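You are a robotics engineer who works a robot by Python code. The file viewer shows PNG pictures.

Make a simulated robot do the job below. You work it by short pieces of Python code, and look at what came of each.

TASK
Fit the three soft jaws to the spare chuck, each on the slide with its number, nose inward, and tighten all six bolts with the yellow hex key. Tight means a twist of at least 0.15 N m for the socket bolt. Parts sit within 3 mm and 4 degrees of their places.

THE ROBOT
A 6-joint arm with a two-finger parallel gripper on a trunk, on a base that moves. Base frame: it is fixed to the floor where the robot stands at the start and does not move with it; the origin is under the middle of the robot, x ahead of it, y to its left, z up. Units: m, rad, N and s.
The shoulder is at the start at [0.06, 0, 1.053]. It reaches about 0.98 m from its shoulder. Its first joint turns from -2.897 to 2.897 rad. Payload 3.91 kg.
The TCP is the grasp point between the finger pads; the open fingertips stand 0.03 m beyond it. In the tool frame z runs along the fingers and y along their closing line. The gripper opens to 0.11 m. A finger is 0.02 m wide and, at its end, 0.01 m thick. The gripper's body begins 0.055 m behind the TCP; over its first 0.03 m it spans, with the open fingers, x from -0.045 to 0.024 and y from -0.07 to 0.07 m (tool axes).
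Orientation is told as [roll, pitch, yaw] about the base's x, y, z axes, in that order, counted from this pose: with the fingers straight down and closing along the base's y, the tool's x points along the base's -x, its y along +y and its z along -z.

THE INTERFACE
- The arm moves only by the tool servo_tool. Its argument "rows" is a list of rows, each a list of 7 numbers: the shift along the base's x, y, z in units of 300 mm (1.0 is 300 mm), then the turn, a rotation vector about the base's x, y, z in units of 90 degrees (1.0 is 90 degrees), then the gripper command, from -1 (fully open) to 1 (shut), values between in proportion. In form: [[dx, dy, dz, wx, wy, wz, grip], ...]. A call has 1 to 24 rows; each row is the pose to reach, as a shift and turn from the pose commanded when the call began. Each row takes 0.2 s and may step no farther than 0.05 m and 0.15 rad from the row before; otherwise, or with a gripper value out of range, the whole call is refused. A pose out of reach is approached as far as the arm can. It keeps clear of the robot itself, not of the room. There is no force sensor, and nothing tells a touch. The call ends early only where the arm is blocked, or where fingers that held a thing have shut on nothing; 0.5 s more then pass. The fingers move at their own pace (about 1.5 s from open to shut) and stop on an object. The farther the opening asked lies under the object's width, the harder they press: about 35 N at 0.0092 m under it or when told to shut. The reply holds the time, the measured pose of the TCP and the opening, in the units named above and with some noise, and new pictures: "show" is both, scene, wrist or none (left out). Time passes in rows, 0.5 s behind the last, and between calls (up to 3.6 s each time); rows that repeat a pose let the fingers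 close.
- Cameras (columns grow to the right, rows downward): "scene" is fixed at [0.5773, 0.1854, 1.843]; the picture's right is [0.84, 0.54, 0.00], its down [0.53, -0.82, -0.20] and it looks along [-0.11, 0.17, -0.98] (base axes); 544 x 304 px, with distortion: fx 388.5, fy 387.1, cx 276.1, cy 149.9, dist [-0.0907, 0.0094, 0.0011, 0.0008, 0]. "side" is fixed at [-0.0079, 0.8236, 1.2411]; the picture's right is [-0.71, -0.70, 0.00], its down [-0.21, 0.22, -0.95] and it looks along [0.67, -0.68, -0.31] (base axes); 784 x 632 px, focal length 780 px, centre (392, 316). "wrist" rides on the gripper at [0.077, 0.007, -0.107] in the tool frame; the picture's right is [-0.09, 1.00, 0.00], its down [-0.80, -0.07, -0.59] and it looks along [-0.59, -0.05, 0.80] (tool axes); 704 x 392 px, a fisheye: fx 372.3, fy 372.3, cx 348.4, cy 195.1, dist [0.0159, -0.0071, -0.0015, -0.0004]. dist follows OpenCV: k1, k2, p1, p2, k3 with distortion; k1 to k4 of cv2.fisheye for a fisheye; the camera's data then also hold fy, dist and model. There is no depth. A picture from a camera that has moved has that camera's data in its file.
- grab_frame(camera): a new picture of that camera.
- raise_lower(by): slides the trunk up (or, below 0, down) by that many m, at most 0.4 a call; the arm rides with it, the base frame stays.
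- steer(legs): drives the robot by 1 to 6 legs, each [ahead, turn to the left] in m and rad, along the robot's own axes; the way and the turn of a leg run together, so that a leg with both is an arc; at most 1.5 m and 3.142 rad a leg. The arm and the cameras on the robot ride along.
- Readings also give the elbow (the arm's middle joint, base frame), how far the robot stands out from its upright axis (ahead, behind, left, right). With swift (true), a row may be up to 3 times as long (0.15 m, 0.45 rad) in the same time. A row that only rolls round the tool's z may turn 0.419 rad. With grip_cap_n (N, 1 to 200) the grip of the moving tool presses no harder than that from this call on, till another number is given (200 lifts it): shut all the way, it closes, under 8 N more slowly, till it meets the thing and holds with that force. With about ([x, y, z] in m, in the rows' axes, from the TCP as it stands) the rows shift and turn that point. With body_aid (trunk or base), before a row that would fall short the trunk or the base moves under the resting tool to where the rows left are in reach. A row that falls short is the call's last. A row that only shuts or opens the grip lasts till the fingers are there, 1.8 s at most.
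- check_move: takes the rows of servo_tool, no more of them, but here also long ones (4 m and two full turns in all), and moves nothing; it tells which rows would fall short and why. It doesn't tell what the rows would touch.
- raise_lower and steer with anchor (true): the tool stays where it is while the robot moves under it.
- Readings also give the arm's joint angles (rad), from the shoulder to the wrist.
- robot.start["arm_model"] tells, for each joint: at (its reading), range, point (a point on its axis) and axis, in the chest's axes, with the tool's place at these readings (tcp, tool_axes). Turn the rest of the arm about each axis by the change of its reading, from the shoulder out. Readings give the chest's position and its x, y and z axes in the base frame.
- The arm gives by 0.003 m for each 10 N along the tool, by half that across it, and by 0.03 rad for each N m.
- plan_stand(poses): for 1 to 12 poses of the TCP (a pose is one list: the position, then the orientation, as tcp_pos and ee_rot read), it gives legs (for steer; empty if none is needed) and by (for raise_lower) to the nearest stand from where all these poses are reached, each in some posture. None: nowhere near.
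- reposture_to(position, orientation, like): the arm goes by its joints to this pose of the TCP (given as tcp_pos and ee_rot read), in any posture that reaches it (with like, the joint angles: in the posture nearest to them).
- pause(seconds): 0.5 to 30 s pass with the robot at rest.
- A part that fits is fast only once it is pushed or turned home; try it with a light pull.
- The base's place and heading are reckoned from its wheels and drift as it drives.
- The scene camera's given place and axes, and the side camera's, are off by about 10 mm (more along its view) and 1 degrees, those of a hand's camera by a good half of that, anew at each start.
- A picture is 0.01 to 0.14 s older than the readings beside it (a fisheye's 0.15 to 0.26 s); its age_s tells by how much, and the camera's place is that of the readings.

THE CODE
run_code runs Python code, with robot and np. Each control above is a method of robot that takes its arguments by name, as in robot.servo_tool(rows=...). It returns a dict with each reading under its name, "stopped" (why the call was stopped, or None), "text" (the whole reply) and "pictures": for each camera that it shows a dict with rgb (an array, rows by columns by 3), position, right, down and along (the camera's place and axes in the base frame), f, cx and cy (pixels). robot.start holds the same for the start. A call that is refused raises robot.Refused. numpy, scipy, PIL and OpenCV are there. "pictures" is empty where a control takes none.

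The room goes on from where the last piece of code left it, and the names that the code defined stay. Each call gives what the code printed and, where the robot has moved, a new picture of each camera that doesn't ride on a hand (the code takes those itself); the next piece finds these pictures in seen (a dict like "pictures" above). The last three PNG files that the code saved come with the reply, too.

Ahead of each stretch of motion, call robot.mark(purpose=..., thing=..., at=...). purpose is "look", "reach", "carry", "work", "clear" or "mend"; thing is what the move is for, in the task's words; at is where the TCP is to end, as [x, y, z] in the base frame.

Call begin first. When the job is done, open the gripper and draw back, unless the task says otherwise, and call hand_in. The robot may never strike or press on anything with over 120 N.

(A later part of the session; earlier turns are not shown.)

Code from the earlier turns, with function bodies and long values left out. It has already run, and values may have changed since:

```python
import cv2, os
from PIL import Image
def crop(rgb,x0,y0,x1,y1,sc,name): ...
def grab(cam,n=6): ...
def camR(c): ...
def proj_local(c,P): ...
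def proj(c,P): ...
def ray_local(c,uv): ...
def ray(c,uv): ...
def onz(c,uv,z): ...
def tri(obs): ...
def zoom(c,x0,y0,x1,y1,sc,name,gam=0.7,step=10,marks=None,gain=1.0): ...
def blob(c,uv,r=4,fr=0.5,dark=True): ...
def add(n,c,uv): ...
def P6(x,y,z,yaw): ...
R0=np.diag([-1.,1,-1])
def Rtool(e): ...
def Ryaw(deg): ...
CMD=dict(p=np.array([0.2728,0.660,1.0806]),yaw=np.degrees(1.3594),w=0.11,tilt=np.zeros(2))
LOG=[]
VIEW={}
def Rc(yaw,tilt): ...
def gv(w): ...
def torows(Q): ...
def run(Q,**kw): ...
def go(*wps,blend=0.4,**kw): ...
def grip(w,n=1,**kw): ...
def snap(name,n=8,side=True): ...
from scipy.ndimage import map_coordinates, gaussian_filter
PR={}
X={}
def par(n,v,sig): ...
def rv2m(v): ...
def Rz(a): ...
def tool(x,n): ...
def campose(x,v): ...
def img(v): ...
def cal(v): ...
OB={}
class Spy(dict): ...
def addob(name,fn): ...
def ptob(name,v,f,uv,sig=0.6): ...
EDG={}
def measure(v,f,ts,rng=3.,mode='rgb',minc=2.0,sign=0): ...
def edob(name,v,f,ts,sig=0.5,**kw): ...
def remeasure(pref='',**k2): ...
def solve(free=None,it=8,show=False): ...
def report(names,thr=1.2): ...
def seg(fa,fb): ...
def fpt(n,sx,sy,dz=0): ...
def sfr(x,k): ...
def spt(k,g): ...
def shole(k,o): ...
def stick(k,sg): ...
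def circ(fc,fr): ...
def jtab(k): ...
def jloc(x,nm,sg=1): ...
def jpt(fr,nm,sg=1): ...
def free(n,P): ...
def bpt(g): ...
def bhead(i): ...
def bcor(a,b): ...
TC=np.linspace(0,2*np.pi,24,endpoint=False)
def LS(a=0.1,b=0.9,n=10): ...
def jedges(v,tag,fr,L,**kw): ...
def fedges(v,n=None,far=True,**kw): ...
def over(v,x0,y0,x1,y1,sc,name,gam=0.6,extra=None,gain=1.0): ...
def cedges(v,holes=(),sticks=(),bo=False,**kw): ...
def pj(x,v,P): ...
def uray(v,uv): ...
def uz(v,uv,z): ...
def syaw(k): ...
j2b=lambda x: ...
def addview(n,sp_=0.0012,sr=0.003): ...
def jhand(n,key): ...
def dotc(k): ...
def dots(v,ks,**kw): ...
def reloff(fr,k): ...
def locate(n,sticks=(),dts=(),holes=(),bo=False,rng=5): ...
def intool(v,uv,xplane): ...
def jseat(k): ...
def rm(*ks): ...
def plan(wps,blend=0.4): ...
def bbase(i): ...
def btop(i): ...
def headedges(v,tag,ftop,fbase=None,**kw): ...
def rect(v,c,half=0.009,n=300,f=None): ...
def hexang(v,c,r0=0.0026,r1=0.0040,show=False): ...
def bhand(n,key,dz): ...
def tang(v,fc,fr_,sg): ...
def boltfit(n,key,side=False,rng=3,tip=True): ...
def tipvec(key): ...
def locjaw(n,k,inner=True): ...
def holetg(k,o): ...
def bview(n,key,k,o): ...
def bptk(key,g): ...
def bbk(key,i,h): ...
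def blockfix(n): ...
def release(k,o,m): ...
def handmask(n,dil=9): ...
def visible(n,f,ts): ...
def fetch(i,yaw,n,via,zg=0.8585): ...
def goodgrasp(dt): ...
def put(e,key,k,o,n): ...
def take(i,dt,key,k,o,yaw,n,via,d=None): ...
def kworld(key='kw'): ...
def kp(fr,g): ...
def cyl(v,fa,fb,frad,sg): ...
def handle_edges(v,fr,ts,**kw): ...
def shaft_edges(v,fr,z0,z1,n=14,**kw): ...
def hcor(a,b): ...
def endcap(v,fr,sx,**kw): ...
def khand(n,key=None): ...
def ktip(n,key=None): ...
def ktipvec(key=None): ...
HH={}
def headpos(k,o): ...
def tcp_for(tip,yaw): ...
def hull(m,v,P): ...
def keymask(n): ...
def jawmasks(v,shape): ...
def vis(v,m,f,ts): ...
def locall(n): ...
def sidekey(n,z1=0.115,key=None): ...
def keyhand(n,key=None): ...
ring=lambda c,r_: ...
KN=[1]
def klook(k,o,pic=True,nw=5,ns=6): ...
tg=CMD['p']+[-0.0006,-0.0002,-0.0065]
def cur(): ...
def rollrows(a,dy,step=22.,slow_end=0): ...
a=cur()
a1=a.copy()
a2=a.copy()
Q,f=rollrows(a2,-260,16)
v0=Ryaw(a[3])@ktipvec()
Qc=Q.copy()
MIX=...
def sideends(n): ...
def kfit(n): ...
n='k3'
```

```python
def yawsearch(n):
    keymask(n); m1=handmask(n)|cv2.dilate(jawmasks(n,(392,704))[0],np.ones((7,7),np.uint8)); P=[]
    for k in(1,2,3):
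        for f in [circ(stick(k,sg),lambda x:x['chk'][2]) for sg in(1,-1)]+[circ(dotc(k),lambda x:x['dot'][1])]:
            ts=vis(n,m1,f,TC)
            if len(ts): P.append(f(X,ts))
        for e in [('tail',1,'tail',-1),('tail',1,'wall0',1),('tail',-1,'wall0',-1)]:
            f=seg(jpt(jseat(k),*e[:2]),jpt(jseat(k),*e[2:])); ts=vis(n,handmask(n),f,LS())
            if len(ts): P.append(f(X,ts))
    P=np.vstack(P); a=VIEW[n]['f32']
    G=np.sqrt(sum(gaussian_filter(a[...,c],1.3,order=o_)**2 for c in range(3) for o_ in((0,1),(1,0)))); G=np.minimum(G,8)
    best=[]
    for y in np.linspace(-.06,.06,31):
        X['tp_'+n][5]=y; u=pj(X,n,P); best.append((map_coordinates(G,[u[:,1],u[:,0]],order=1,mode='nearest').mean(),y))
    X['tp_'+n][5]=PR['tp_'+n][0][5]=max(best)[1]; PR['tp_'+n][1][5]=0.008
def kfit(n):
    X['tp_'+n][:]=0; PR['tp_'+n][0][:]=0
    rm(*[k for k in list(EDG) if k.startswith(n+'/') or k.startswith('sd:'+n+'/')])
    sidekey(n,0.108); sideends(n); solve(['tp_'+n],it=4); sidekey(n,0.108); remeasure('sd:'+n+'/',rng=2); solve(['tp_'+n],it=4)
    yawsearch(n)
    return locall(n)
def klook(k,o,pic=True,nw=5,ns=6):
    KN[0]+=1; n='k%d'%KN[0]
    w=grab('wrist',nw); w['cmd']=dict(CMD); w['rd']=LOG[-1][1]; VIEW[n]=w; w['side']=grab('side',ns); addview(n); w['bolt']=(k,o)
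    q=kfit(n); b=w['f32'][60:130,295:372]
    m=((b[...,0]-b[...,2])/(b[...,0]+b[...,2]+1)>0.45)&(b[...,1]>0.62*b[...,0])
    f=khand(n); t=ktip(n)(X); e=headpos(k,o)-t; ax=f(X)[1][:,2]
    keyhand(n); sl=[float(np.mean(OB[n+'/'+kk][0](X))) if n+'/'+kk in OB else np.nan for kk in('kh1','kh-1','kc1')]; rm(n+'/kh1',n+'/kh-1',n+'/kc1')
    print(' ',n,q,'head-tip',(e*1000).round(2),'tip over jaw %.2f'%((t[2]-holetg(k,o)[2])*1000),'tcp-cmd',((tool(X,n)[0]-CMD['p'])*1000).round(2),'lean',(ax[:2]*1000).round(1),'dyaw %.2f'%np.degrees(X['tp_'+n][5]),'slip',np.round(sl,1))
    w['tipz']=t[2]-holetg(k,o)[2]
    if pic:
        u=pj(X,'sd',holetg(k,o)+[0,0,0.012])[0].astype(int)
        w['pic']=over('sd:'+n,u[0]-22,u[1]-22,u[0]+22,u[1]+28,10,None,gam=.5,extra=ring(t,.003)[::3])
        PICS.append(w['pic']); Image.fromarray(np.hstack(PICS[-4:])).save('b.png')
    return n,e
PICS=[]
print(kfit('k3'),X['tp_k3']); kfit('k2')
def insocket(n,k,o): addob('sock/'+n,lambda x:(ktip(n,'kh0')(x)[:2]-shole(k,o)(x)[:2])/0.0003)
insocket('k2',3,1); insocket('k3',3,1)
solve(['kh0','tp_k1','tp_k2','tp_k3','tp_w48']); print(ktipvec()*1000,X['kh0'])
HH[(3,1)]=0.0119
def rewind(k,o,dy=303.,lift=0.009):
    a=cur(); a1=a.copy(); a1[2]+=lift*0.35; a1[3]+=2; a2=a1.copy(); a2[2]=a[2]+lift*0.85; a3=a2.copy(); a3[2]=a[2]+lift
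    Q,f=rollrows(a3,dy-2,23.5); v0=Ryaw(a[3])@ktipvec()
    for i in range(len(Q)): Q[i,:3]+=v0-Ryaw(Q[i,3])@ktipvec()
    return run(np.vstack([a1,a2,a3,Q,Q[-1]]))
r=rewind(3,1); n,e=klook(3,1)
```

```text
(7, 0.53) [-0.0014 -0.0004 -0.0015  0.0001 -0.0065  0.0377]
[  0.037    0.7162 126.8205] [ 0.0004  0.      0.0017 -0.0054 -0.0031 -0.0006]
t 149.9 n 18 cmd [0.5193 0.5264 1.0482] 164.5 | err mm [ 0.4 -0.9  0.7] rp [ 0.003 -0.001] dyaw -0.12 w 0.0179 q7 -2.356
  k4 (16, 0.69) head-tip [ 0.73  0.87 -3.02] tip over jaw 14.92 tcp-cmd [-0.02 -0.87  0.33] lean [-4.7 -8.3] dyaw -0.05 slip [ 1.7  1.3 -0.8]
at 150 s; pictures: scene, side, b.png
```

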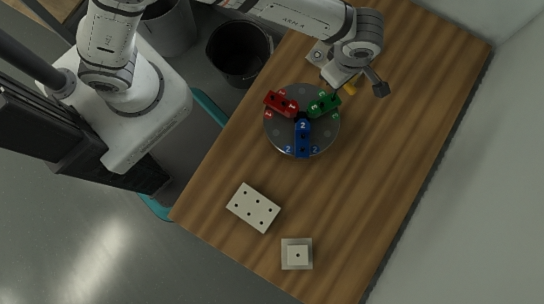

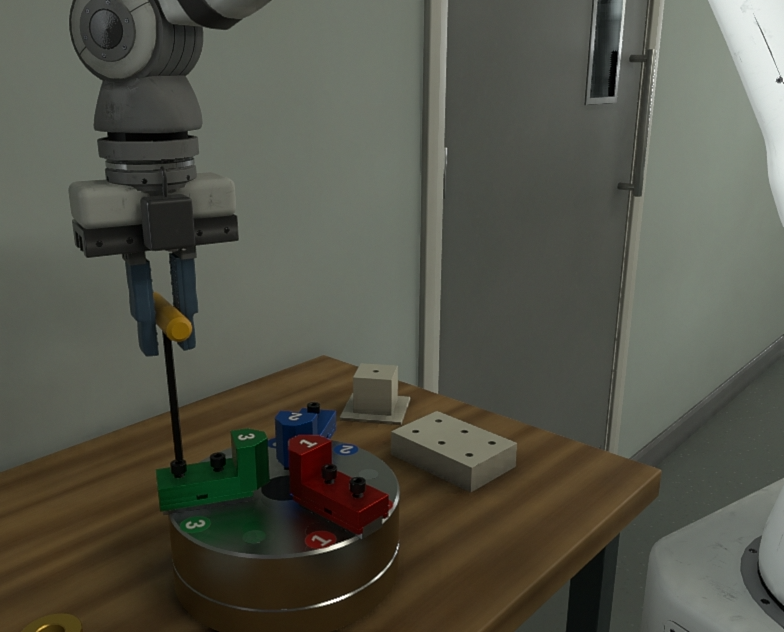

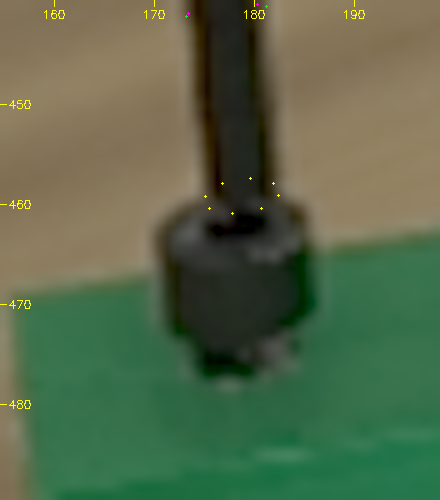

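```python
SOCK=0.0049
def insert_rows(e,press=0.0012):
    a=cur(); a1=a.copy(); a1[:2]+=e[:2]; a1[2]+=min(0,e[2]+0.0015); zt=a[2]+e[2]-SOCK-press
    Q=np.tile(a1,(4,1)); Q[1:,2]=a1[2]+(zt-a1[2])*np.array([0.3,0.68,1.]); return Q
def stroke_rows(a,dy,step=21.,feed=True):
    Q,f=rollrows(a,dy,step); v0=Ryaw(a[3])@ktipvec()
    for i in range(len(Q)): Q[i,:3]+=v0-Ryaw(Q[i,3])@ktipvec()+[0,0,0.00125*dy/360*f[i]*feed]
    return np.vstack([Q,Q[-1]])
r=run(insert_rows(e*[0.9,0.85,1])); n,e=klook(3,1)
if e[2]>0.0035:
    r=run(stroke_rows(cur(),-303)); HH[(3,1)]-=0.00104; n,e=klook(3,1)
```

```text
t 151.1 n 4 cmd [0.52   0.5271 1.0391] 164.5 | err mm [ 0.2 -0.5  3.2] rp [0.    0.003] dyaw -0.12 w 0.0179 q7 -2.354
  k5 (16, 0.63) head-tip [-0.31  0.13  4.18] tip over jaw 7.72 tcp-cmd [ 0.2  -0.7   2.24] lean [-3.4 -9.6] dyaw -0.05 slip [ 1.8  1.4 -0.8]
t 154.8 n 17 cmd [0.5193 0.527  1.0381] -138.5 | err mm [0.6 0.2 2.8] rp [0.001 0.   ] dyaw 0.07 w 0.0179 q7 2.927
  k6 (7, 0.63) head-tip [-0.03  0.17  4.39] tip over jaw 6.47 tcp-cmd [-0.31 -1.35  2.05] lean [ 4.1 -6.5] dyaw 0.58 slip [ 2.1 -0.3 -0.8]
at 155 s; pictures: scene, side, b.png
```

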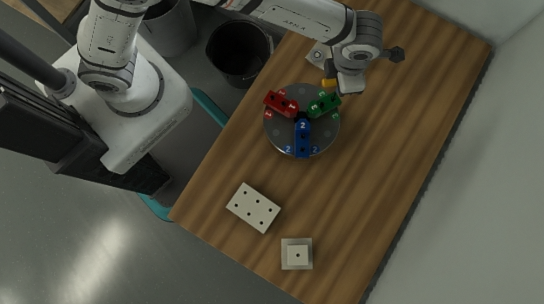

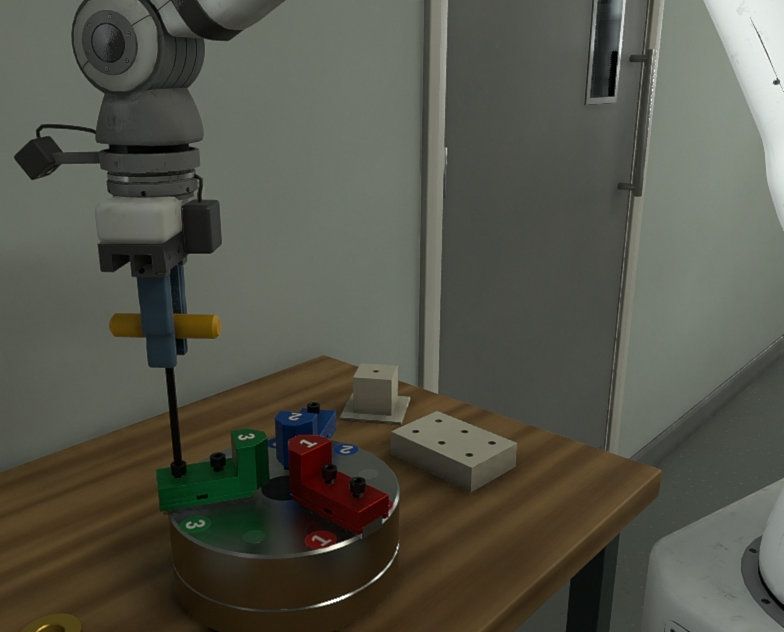

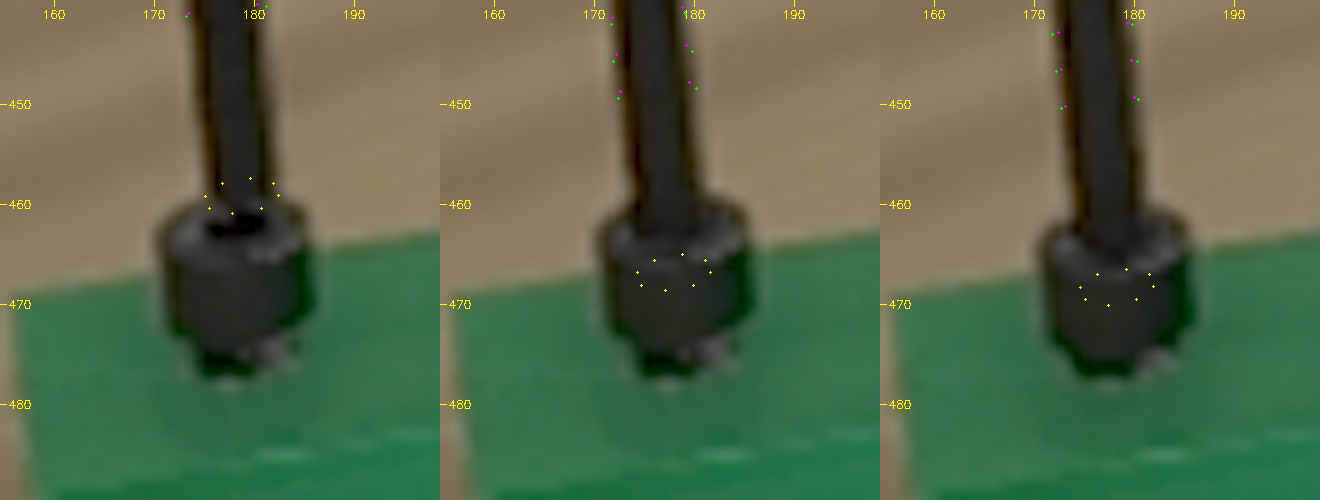

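```python
SOCK=0.0043
def cycle(k,o,dy=-303,back=303.):
    r=rewind(k,o,back,0.0085); n,e=klook(k,o,pic=False)
    assert np.hypot(*e[:2])<0.002 and e[2]<-0.001 and not r['stopped']
    Q=insert_rows(e*[0.7,0.8,1],0.0015)
    r=run(np.vstack([Q,stroke_rows(Q[-1],dy)])); HH[(k,o)]+=0.00125*(dy+3)/360; TURN[(k,o)]+=-dy-3
    n,e=klook(k,o)
    assert abs(e[2]-SOCK)<0.0008 and r['grip_width']<0.0185 and not r['stopped'], 'check'
    return n,e
TURN={(3,1):557.}
n,e=cycle(3,1); n,e=cycle(3,1); print(TURN,HH)
```

```text
t 158.8 n 18 cmd [0.52   0.5271 1.0466] 164.5 | err mm [-0.6 -0.4  1.1] rp [ 0.001 -0.002] dyaw -0.12 w 0.0179 q7 -2.356
  k7 (16, 0.61) head-tip [ 0.32 -0.34 -2.6 ] tip over jaw 13.46 tcp-cmd [-0.04 -0.55  0.54] lean [-6.5 -7.1] dyaw -0.05 slip [ 1.8  1.4 -0.8]
t 163.5 n 21 cmd [0.5196 0.5267 1.0371] -138.5 | err mm [ 0.6 -1.6  2.8] rp [ 0.    -0.001] dyaw 0.02 w 0.0179 q7 2.93
  k8 (6, 0.57) head-tip [-0.06  0.32  4.47] tip over jaw 5.35 tcp-cmd [-0.4  -0.97  1.87] lean [ 3.3 -8.6] dyaw -0.02 slip [ 2.1 -0.4 -0.9]
t 167.5 n 18 cmd [0.5202 0.5269 1.0456] 164.5 | err mm [1.3 0.6 1.3] rp [ 0.009 -0.002] dyaw -0.06 w 0.0179 q7 -2.353
  k9 (16, 0.61) head-tip [-0.83  0.36 -2.86] tip over jaw 12.67 tcp-cmd [ 0.86 -0.2   0.69] lean [ -6.3 -13.2] dyaw -0.25 slip [ 1.8  1.3 -0.9]
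t 172.0 n 21 cmd [0.519  0.527  1.0359] -138.5 | err mm [-0.3 -1.5  3.4] rp [ 0.002 -0.001] dyaw 0.07 w 0.0179 q7 2.932
  k10 (7, 0.45) head-tip [0.01 0.19 4.3 ] tip over jaw 4.48 tcp-cmd [-0.28 -1.36  2.21] lean [ 6.4 -6.7] dyaw 0.25 slip [ 2.1 -0.4 -0.8]
{(3, 1): 1157.0} {(1, 0): 0.0128, (1, 1): 0.0128, (2, 0): 0.0128, (2, 1): 0.0128, (3, 0): 0.0128, (3, 1): 0.008776666666666669}
at 172 s; pictures: scene, side, b.png
```

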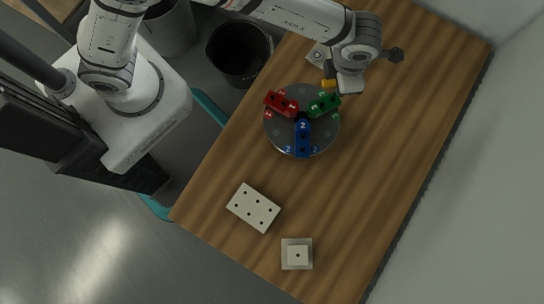

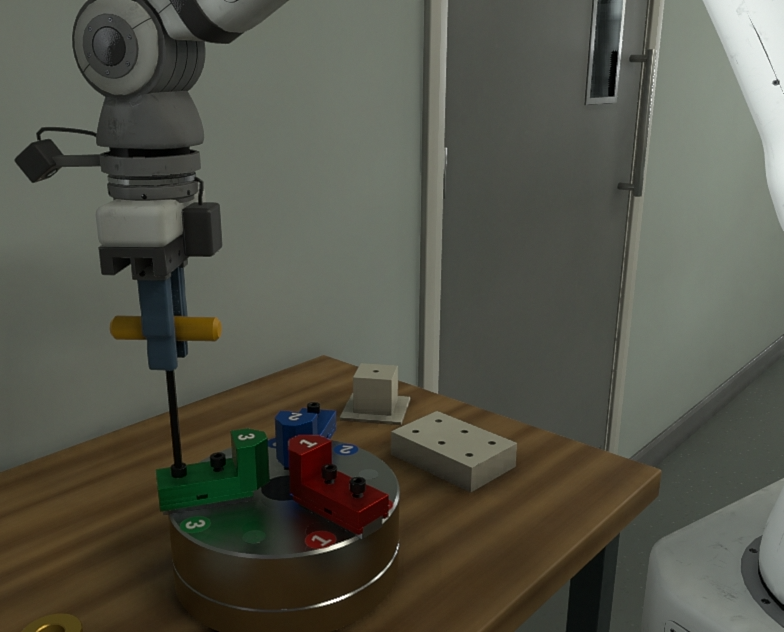

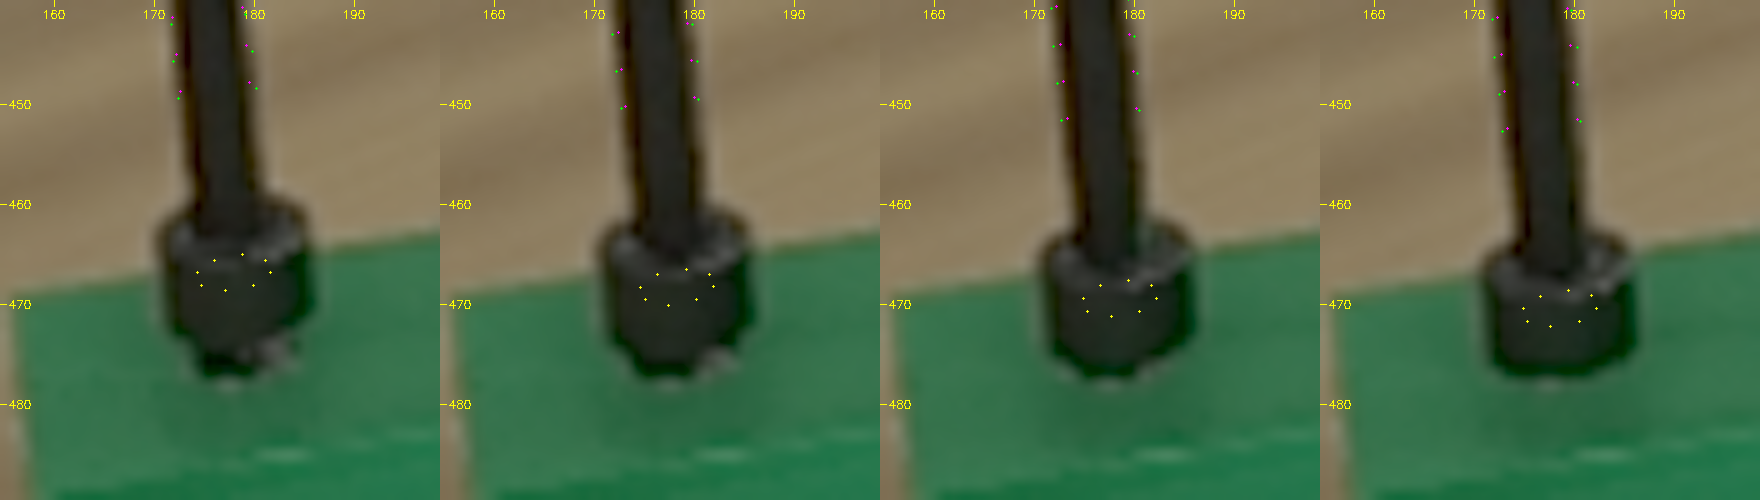

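```python
print('seated lower edge',pj(X,'sd',ring(holetg(3,1),.0063))[:,1].max(), 'hole lower edge',pj(X,'sd',ring(holetg(3,1),.0042))[:,1].max())
def lag(r): return (np.degrees(r['ee_rot'][2])-CMD['yaw']+180)%360-180
def handle_px():
    a=grab('wrist',3)['f32']; y=(a[...,0]+a[...,1])/2-a[...,2]*1.0-np.abs(a[...,0]*0.8-a[...,1])*2; out=[]
    for rows in(slice(95,110),slice(140,160)):
        p=y[rows,285:395].mean(0); t=p>0.5*np.median(p[35:65]); i=50
        l=i-np.argmin(t[i::-1]); rr=i+np.argmin(t[i:]); out.append((l+rr)/2+285)
    return out
def snug(k,o,step=15.,ymin=-139,stop=0.45):
    while CMD['yaw']-step>=ymin:
        a=cur(); v0=Ryaw(a[3])@ktipvec(); Q=np.tile(a,(2,1)); Q[:,3]-=step*np.array([0.65,1.])
        for i in range(2): Q[i,:3]+=v0-Ryaw(Q[i,3])@ktipvec()+[0,0,0.00125*(Q[i,3]-a[3])/360]
        r=run(Q); TURN[(k,o)]+=step; HH[(k,o)]-=0.00125*step/360
        if r['grip_width']>0.0182 or lag(r)>stop or r['stopped']: print('total',TURN[(k,o)],'lag',lag(r),handle_px()); return True
    return False
n,e=cycle(3,1,dy=-103); print(handle_px())
t=snug(3,1); n,e=klook(3,1)
```

```text
seated lower edge 479.08138792347046 hole lower edge 477.79196529251226
t 175.9 n 18 cmd [0.5196 0.5272 1.0444] 164.5 | err mm [0.4 0.2 0.3] rp [ 0.009 -0.001] dyaw -0.06 w 0.0179 q7 -2.351
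  k11 (16, 0.62) head-tip [ 0.1  -0.24 -2.22] tip over jaw 11.00 tcp-cmd [0.5  0.49 0.22] lean [ -6.2 -16.2] dyaw 0.01 slip [ 1.8  1.4 -0.8]
t 178.4 n 11 cmd [0.5202 0.526  1.036 ] 61.5 | err mm [-0.1 -1.   2. ] rp [-0.001  0.   ] dyaw -0.08 w 0.0179 q7 -0.562
  k12 (5, 0.59) head-tip [0.07 0.09 4.41] tip over jaw 4.01 tcp-cmd [ 0.3  -0.79  1.64] lean [-3.9  2.4] dyaw 0.35 slip [ 1.4 -0.5 -0.9]
[np.float64(333.0), np.float64(339.0)]
t 179.2 n 2 cmd [0.5201 0.5258 1.036 ] 46.5 | err mm [-0.1 -1.1  1.9] rp [-0.001 -0.002] dyaw -0.15 w 0.0179 q7 -0.298
t 179.9 n 2 cmd [0.52   0.5257 1.0359] 31.5 | err mm [-0.2 -1.2  2. ] rp [ 0.    -0.003] dyaw 0.24 w 0.0179 q7 -0.042
t 180.6 n 2 cmd [0.5198 0.5256 1.0359] 16.5 | err mm [ 0.1 -1.8  1.3] rp [-0.001 -0.004] dyaw -0.23 w 0.0179 q7 0.227
t 181.3 n 2 cmd [0.5196 0.5256 1.0358] 1.5 | err mm [ 0.1 -2.   1.4] rp [ 0.001 -0.005] dyaw 0.1 w 0.0179 q7 0.483
t 182.0 n 2 cmd [0.5194 0.5256 1.0358] -13.5 | err mm [ 0.3 -2.2  1.3] rp [ 0.001 -0.003] dyaw -0.31 w 0.0179 q7 0.75
t 182.8 n 2 cmd [0.5192 0.5256 1.0357] -28.5 | err mm [ 0.4 -2.   3.4] rp [ 0.004 -0.001] dyaw -0.26 w 0.0179 q7 1.009
t 183.6 n 2 cmd [0.5191 0.5257 1.0357] -43.5 | err mm [ 1.5 -1.8  1.7] rp [ 0.002 -0.005] dyaw 0.01 w 0.0179 q7 1.276
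t 184.4 n 2 cmd [0.519  0.5259 1.0356] -58.5 | err mm [ 1.6 -2.   1.8] rp [ 0.002 -0.004] dyaw -0.06 w 0.0179 q7 1.538
t 185.1 n 2 cmd [0.5189 0.526  1.0356] -73.5 | err mm [ 1.5 -2.1  1.7] rp [ 0.004 -0.002] dyaw -0.01 w 0.0179 q7 1.796
t 185.9 n 2 cmd [0.5188 0.5262 1.0355] -88.5 | err mm [ 1.5 -2.4  1.7] rp [0.003 0.001] dyaw -0.19 w 0.0179 q7 2.059
t 186.6 n 2 cmd [0.5189 0.5264 1.0355] -103.5 | err mm [ 1.7 -2.2  1.7] rp [ 0.001 -0.002] dyaw -0.03 w 0.0179 q7 2.323
t 187.3 n 2 cmd [0.5189 0.5266 1.0354] -118.5 | err mm [ 0.2 -1.   2.7] rp [0.005 0.001] dyaw 0.18 w 0.0179 q7 2.581
t 188.1 n 2 cmd [0.519  0.5267 1.0354] -133.5 | err mm [ 0.4 -0.7  2.6] rp [0.006 0.   ] dyaw 0.34 w 0.0179 q7 2.843
  k13 (5, 0.48) head-tip [-0.22  0.27  4.23] tip over jaw 3.52 tcp-cmd [-0.36 -1.05  1.81] lean [ 8.8 -8.2] dyaw 0.23 slip [ 2.1 -0.5 -0.9]
at 188 s; pictures: scene, side, b.png
```

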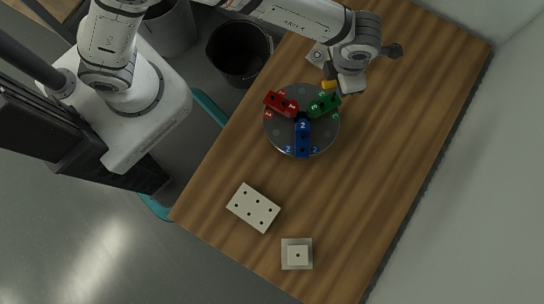

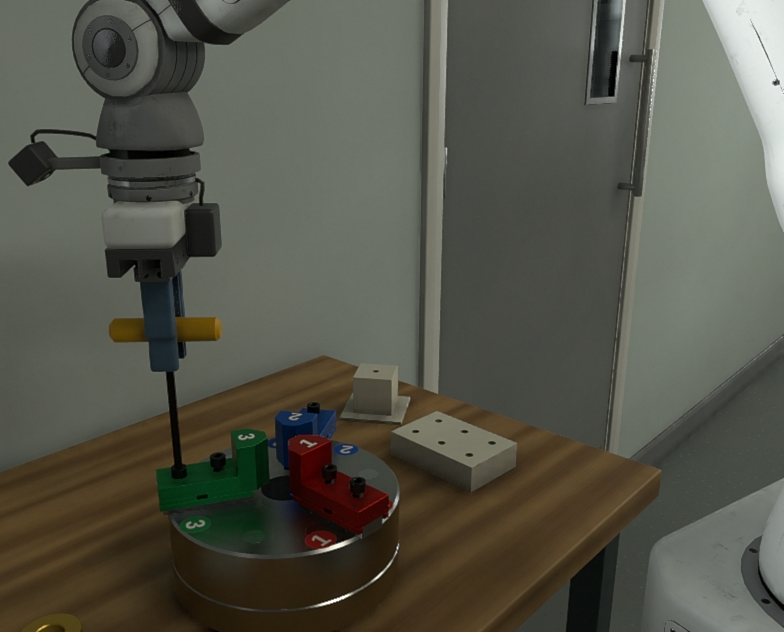

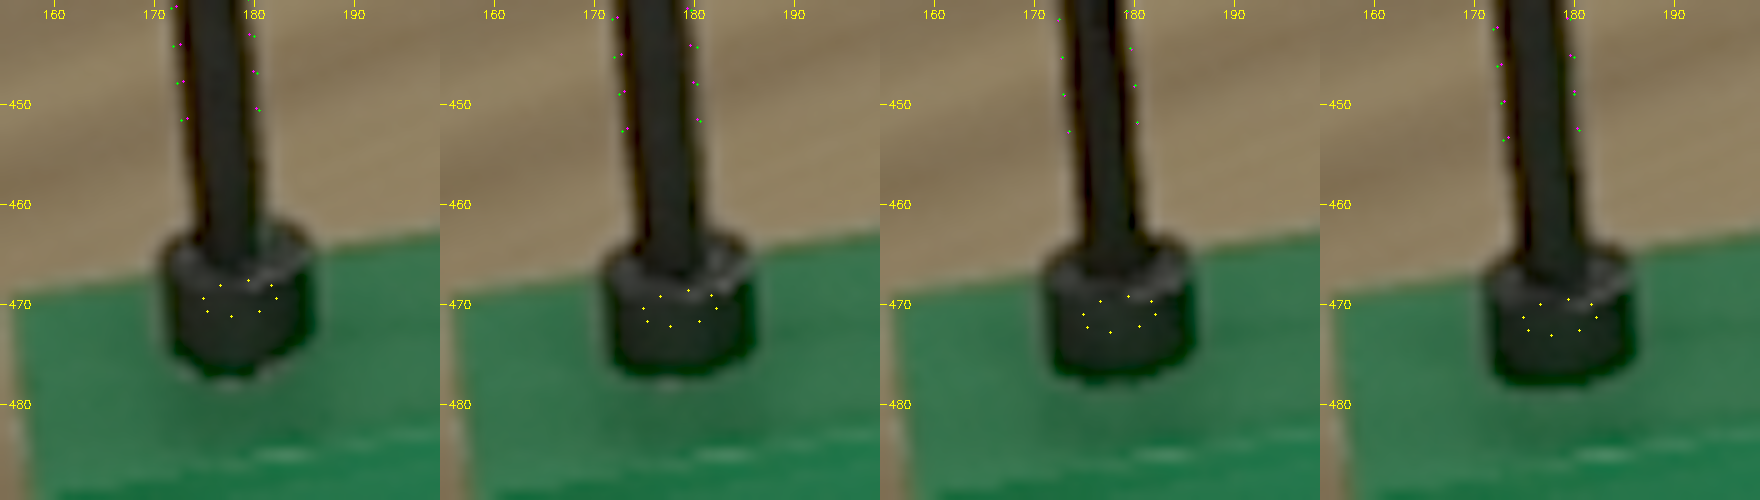

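```python
r=rewind(3,1,303,0.0085); n,e=klook(3,1)
assert np.hypot(*e[:2])<0.002 and e[2]<-0.001
r=run(insert_rows(e*[0.7,0.8,1],0.0015)); n,e=klook(3,1)
if e[2]>0.0035:
    TURN[(3,1)]-=3; t=snug(3,1,ymin=45); n,e=klook(3,1)
```

```text
t 192.1 n 18 cmd [0.5197 0.527  1.0439] 169.5 | err mm [ 0.  -0.9  0.1] rp [0.002 0.002] dyaw 0.1 w 0.0179 q7 -2.445
  k14 (16, 0.66) head-tip [-0.13  0.14 -1.99] tip over jaw 9.75 tcp-cmd [ 0.12 -0.61 -0.46] lean [-1.5 -9.4] dyaw 0.06 slip [ 1.8  1.4 -0.8]
t 193.0 n 4 cmd [0.5196 0.5271 1.0361] 169.5 | err mm [ 1.3 -1.4  1.5] rp [0.002 0.002] dyaw -0.02 w 0.0179 q7 -2.443
  k15 (16, 0.6) head-tip [0.03 0.27 3.42] tip over jaw 4.33 tcp-cmd [ 0.3  -0.42  1.91] lean [ -3.5 -12.8] dyaw 0.02 slip [ 1.8  0.8 -0.8]
at 193 s; pictures: scene, side, b.png
```

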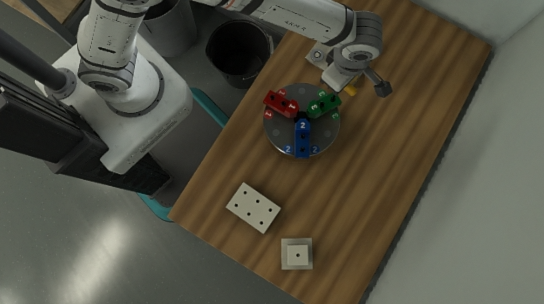

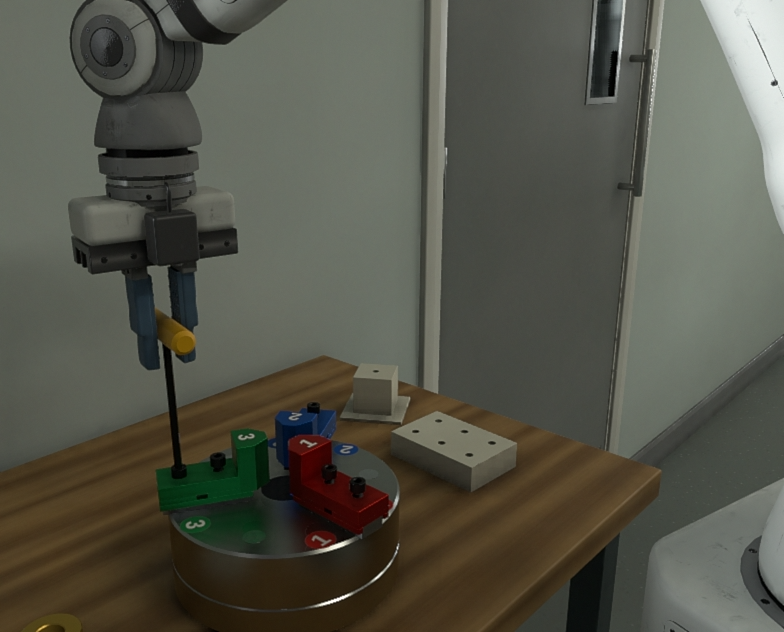

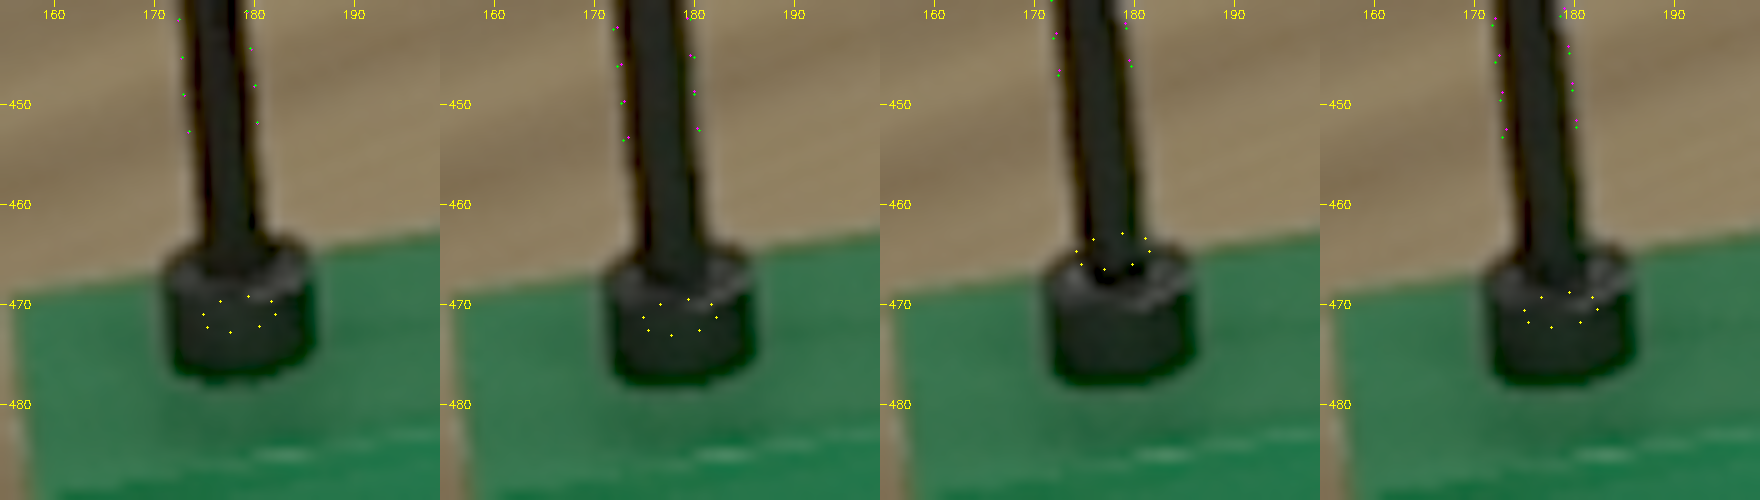

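```python
TURN[(3,1)]-=3; t=snug(3,1,ymin=45); n,e=klook(3,1); print(TURN)
```

```text
t 193.9 n 2 cmd [0.5197 0.527  1.036 ] 154.5 | err mm [ 1.1 -1.7  1.7] rp [0.    0.001] dyaw 1.06 w 0.0179 q7 -2.201
total 1464.0 lag 1.058041378018487 [np.float64(332.0), np.float64(339.0)]
  k16 (16, 0.57) head-tip [-0.06  0.44  4.14] tip over jaw 3.56 tcp-cmd [ 0.24 -1.13  1.2 ] lean [-3.4 -7.5] dyaw 0.33 slip [ 1.7  0.4 -0.7]
{(3, 1): 1464.0}
at 194 s; pictures: scene, side, b.png
```

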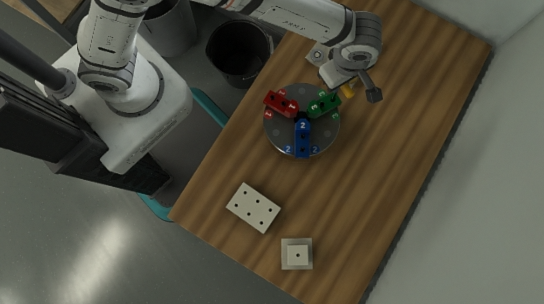

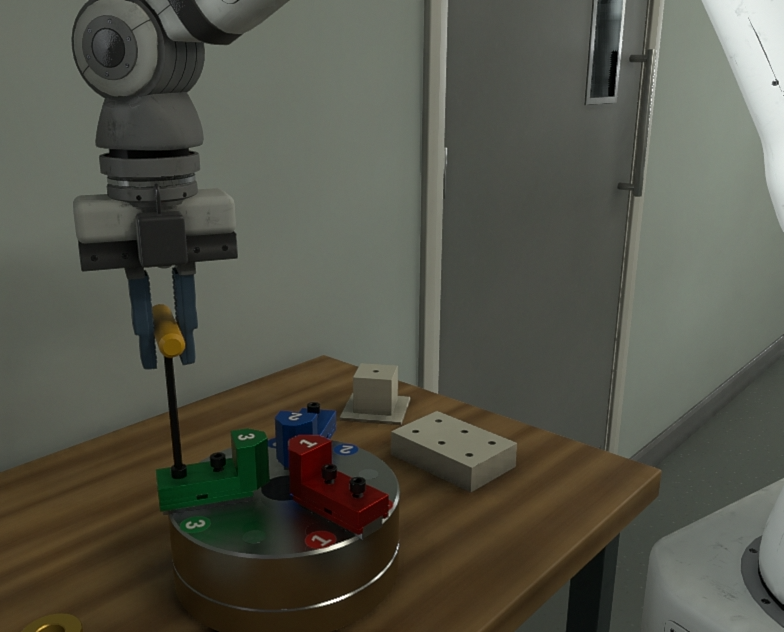

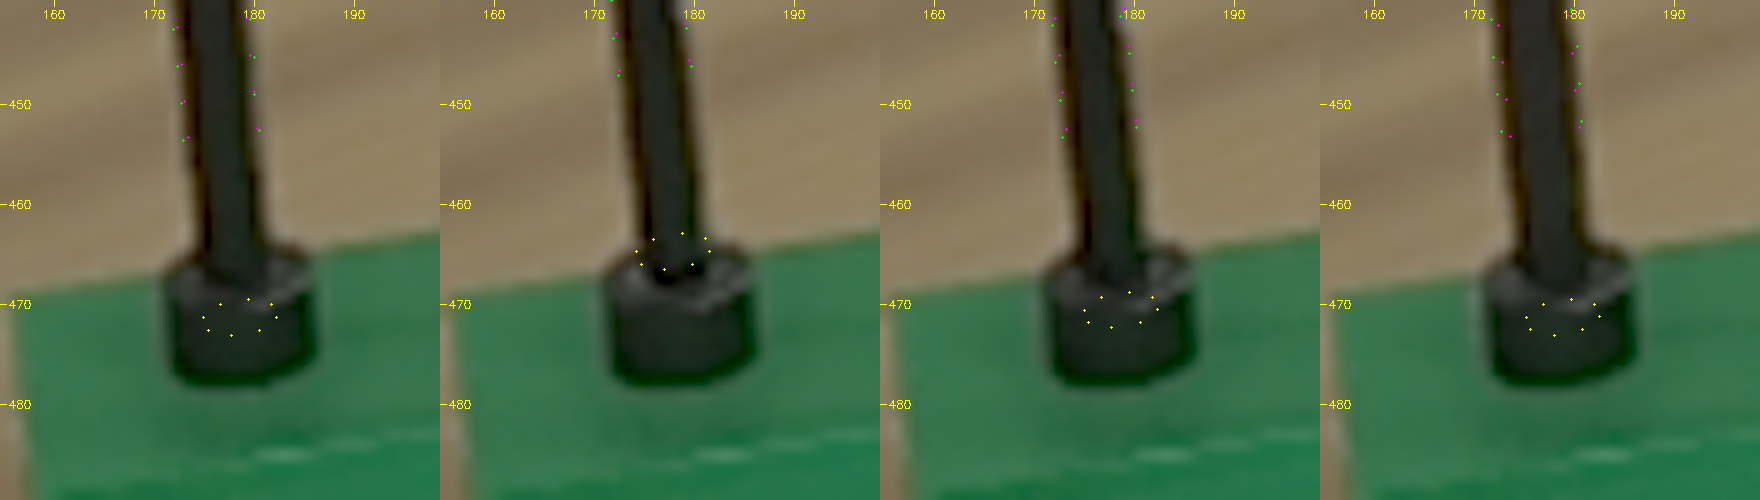

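```python
r=run(np.array([cur()])); print(lag(r),handle_px()); n,e=klook(3,1)
def visyaw(n):
    R=tool(X,n)[1]@R0.T; return (np.degrees(np.arctan2(R[1,0],R[0,0]))-VIEW[n]['cmd']['yaw']+180)%360-180
print({m:round(visyaw(m),2) for m in ['k%d'%i for i in range(1,KN[0]+1)]})
```

```text
t 194.1 n 1 cmd [0.5197 0.527  1.036 ] 154.5 | err mm [ 1.1 -1.7  1.7] rp [0.    0.001] dyaw 0.94 w 0.0179 q7 -2.201
0.9434498189923488 [np.float64(332.0), np.float64(339.0)]
  k17 (15, 0.53) head-tip [-0.03  0.43  4.2 ] tip over jaw 3.50 tcp-cmd [ 0.18 -1.16  1.14] lean [-3.2 -7.1] dyaw 0.08 slip [ 1.7  0.2 -0.7]
{'k1': np.float64(0.01), 'k2': np.float64(-0.05), 'k3': np.float64(2.27), 'k4': np.float64(-0.12), 'k5': np.float64(-0.16), 'k6': np.float64(0.66), 'k7': np.float64(-0.18), 'k8': np.float64(-0.1), 'k9': np.float64(-0.33), 'k10': np.float64(0.33), 'k11': np.float64(-0.14), 'k12': np.float64(0.35), 'k13': np.float64(0.56), 'k14': np.float64(0.2), 'k15': np.float64(0.06), 'k16': np.float64(1.34), 'k17': np.float64(1.01)}
at 194 s; pictures: scene, side, b.png
```

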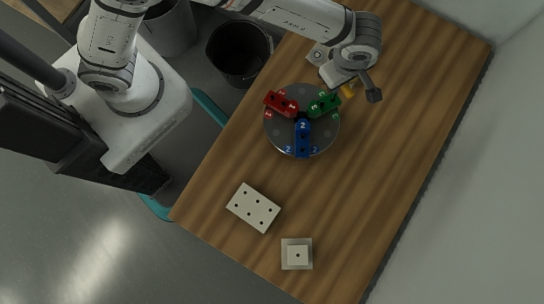

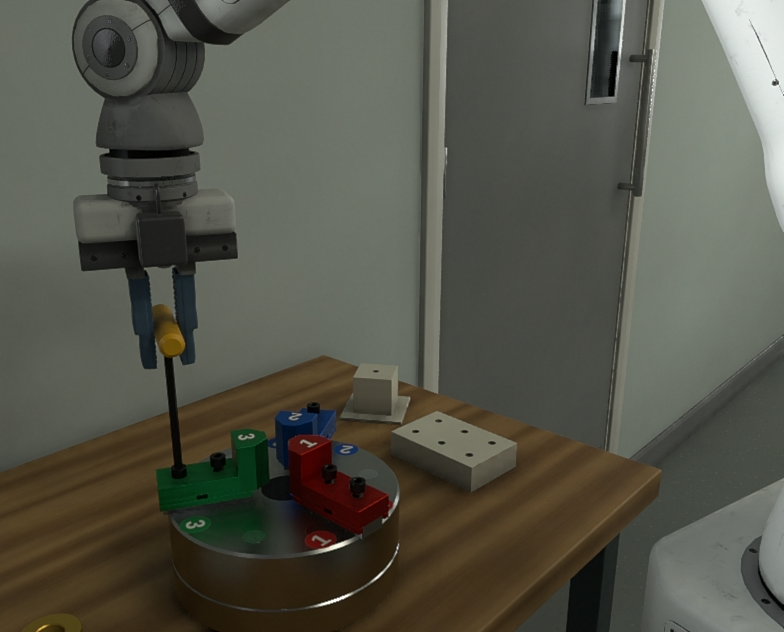

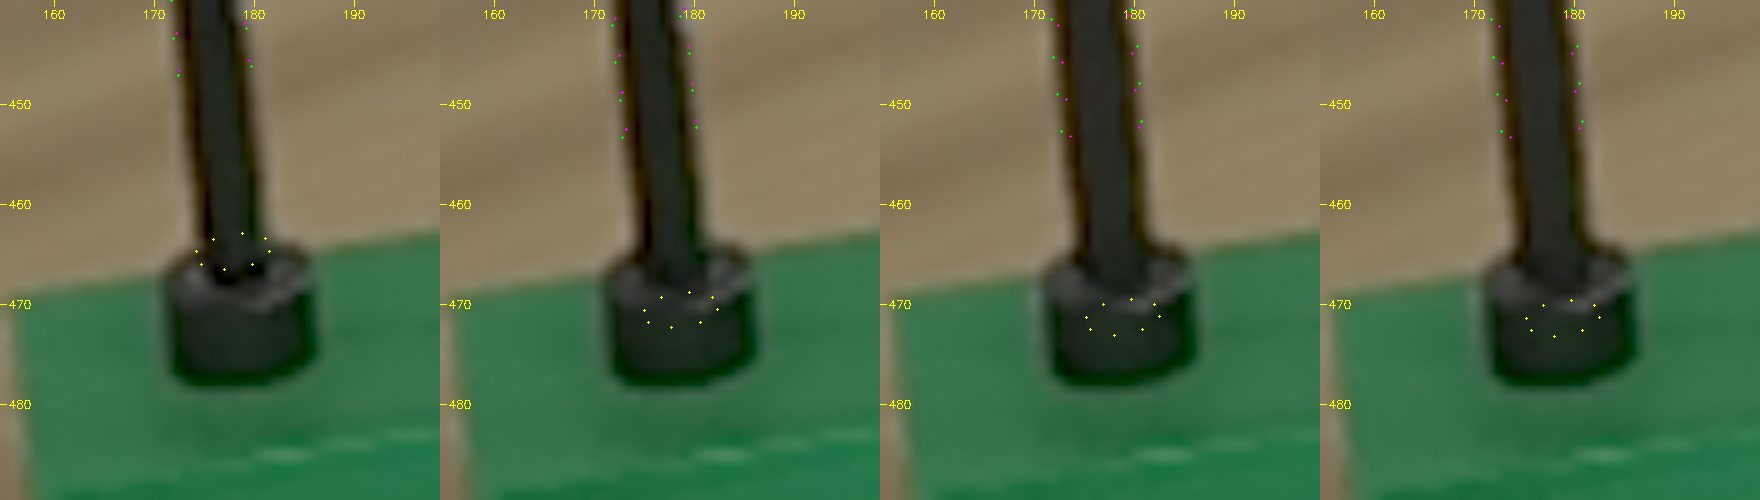

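```python
LAGS={(3,1):0.94}; HH[(3,1)]=0.0078
def hop(k,o,yaw,over_z=None):
    tg=tcp_for(headpos(k,o),yaw)+[0,0.0005,0.0025]
    robot.mark(purpose='work',thing='socket bolt',at=[float(v) for v in tg-[0,0,0.008]])
    if over_z is None: r=go(dict(d=[0,0,0.002],yaw=CMD['yaw']+2.5,t=0.2),dict(z=tg[2]+0.004,v=0.04),dict(p=tg+[0,0,0.004],yaw=yaw,v=0.08),dict(p=tg,v=0.03),dict(t=0.15),blend=0.3)
    n,e=klook(k,o); return n,e
def seat(k,o,e):
    assert np.hypot(*e[:2])<0.002 and e[2]<-0.001
    Q=insert_rows(e*[0.85,0.85,1],0.001); r=run(np.vstack([Q,Q[-1]])); return klook(k,o)
n,e=hop(3,0,181.5); n,e=seat(3,0,e)
```

```text
t 196.1 n 9 cmd [0.5053 0.498  1.0489] 181.5 | err mm [ 0.7 -0.1 -0. ] rp [ 0.004 -0.003] dyaw 0.08 w 0.0179 q7 -2.691
  k18 (13, 0.63) head-tip [-1.01  0.62 -2.43] tip over jaw 15.23 tcp-cmd [ 0.69 -0.53 -0.08] lean [ -0.4 -10.1] dyaw -0.24 slip [ 1.3 -1.3 -0.9]
t 197.2 n 5 cmd [0.5044 0.4986 1.0412] 181.5 | err mm [-0.  -1.5  1.2] rp [ 0.004 -0.003] dyaw -0.03 w 0.0179 q7 -2.688
  k19 (12, 0.67) head-tip [0.07 0.54 3.95] tip over jaw 8.85 tcp-cmd [ 0.42 -0.51  1.26] lean [  0.  -13.8] dyaw -0.04 slip [ 1.4 -1.2 -0.9]
at 197 s; pictures: scene, side, b.png
```

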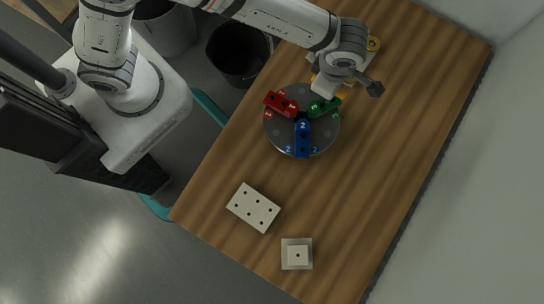

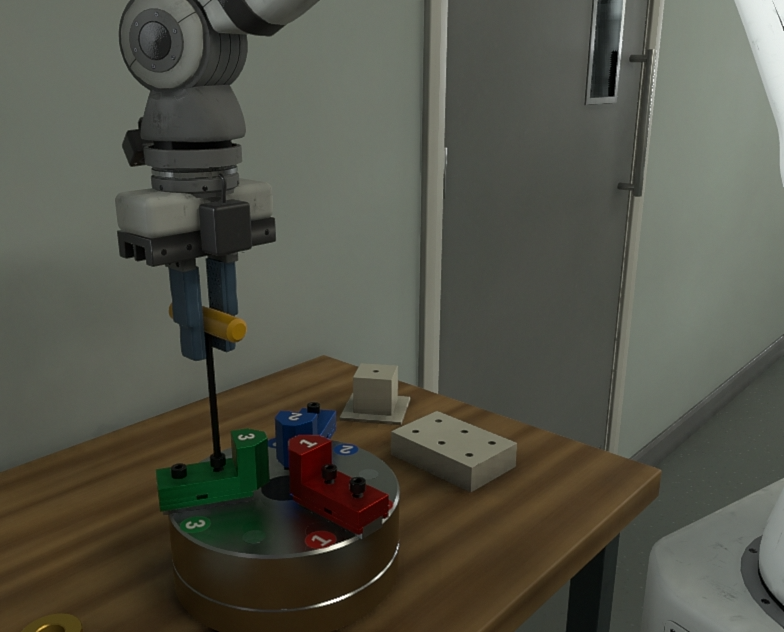

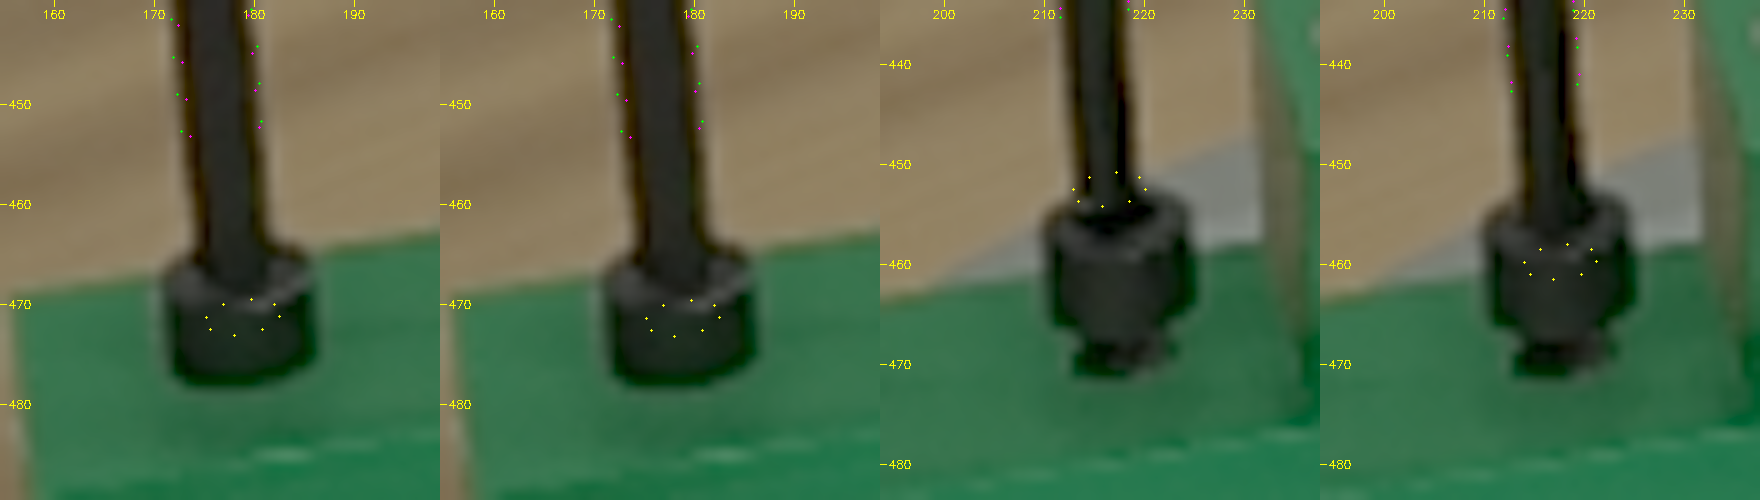

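```python
def first(k,o,yend):
    a=cur(); a[2]-=0.0005; dy=yend-a[3]; r=run(stroke_rows(a,dy,18.)); TURN[(k,o)]=-dy-3; HH[(k,o)]+=0.00125*(dy+3)/360
    n,e=klook(k,o); assert abs(e[2]-SOCK)<0.0007 and r['grip_width']<0.0185 and not r['stopped'] and lag(r)<0.6
    return n,e
n,e=first(3,0,-138.5)
for i in range(3): n,e=cycle(3,0)
print(TURN)
```

```text
t 201.4 n 20 cmd [0.504  0.4984 1.0396] -138.5 | err mm [ 1.2 -1.6  2.1] rp [0.007 0.001] dyaw 0.02 w 0.0179 q7 2.901
  k20 (10, 0.59) head-tip [-0.    0.34  4.34] tip over jaw 7.36 tcp-cmd [-0.2  -1.01  1.39] lean [ 9.6 -9. ] dyaw 1.00 slip [ 1.5 -0.8 -0.8]
t 205.3 n 18 cmd [0.5046 0.4986 1.0481] 164.5 | err mm [ 0.9 -1.   0.2] rp [0.    0.002] dyaw 0.05 w 0.0179 q7 -2.395
  k21 (16, 0.66) head-tip [-0.44 -0.37 -2.14] tip over jaw 13.84 tcp-cmd [ 0.84 -0.51 -0.62] lean [-0.8 -5.5] dyaw -0.21 slip [ 1.4 -0.3 -0.9]
t 209.7 n 21 cmd [0.5036 0.4981 1.0391] -138.5 | err mm [ 0.5 -0.2  1.1] rp [0.006 0.001] dyaw 0.02 w 0.0179 q7 2.904
  k22 (10, 0.65) head-tip [0.03 0.33 4.31] tip over jaw 6.35 tcp-cmd [-0.21 -0.75  0.87] lean [12.  -8.5] dyaw 1.09 slip [ 2.3 -0.7 -0.8]
t 213.6 n 18 cmd [0.5043 0.4983 1.0476] 164.5 | err mm [ 0.4 -0.9 -0.1] rp [ 0.    -0.001] dyaw 0.28 w 0.0179 q7 -2.396
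  k23 (16, 0.64) head-tip [ 0.93  0.07 -2.89] tip over jaw 13.55 tcp-cmd [ 0.18 -0.39 -0.42] lean [-4.  -7.5] dyaw -0.66 slip [ 1.3 -0.4 -0.9]
t 218.2 n 21 cmd [0.5043 0.4981 1.0379] -138.5 | err mm [ 0.2 -0.7  1.7] rp [ 0.002 -0.001] dyaw -0.38 w 0.0179 q7 2.902
  k24 (10, 0.61) head-tip [0.14 0.3  4.26] tip over jaw 5.35 tcp-cmd [-0.22 -0.68  1.12] lean [ 5.9 -9.3] dyaw 0.32 slip [ 2.4 -0.6 -0.9]
t 222.0 n 18 cmd [0.505  0.4983 1.0464] 164.5 | err mm [0.2 0.2 0.4] rp [ 0.005 -0.002] dyaw 0.17 w 0.0178 q7 -2.396
  k25 (16, 0.61) head-tip [-0.17  0.53 -2.59] tip over jaw 12.21 tcp-cmd [ 1.08 -0.45 -0.53] lean [ -7.5 -11.2] dyaw -1.00 slip [ 1.4 -0.7 -0.9]
t 226.5 n 21 cmd [0.5042 0.4986 1.0369] -138.5 | err mm [-0.1 -0.9  0.9] rp [ 0.009 -0.004] dyaw -0.16 w 0.0178 q7 2.908
  k26 (10, 0.62) head-tip [-0.03  0.49  4.31] tip over jaw 4.27 tcp-cmd [-0.24 -0.65  0.97] lean [  8.4 -14.3] dyaw -0.13 slip [ 1.9 -0.5 -0.9]
{(3, 1): 1464.0, (3, 0): np.float64(1217.0)}
at 227 s; pictures: scene, side, b.png
```

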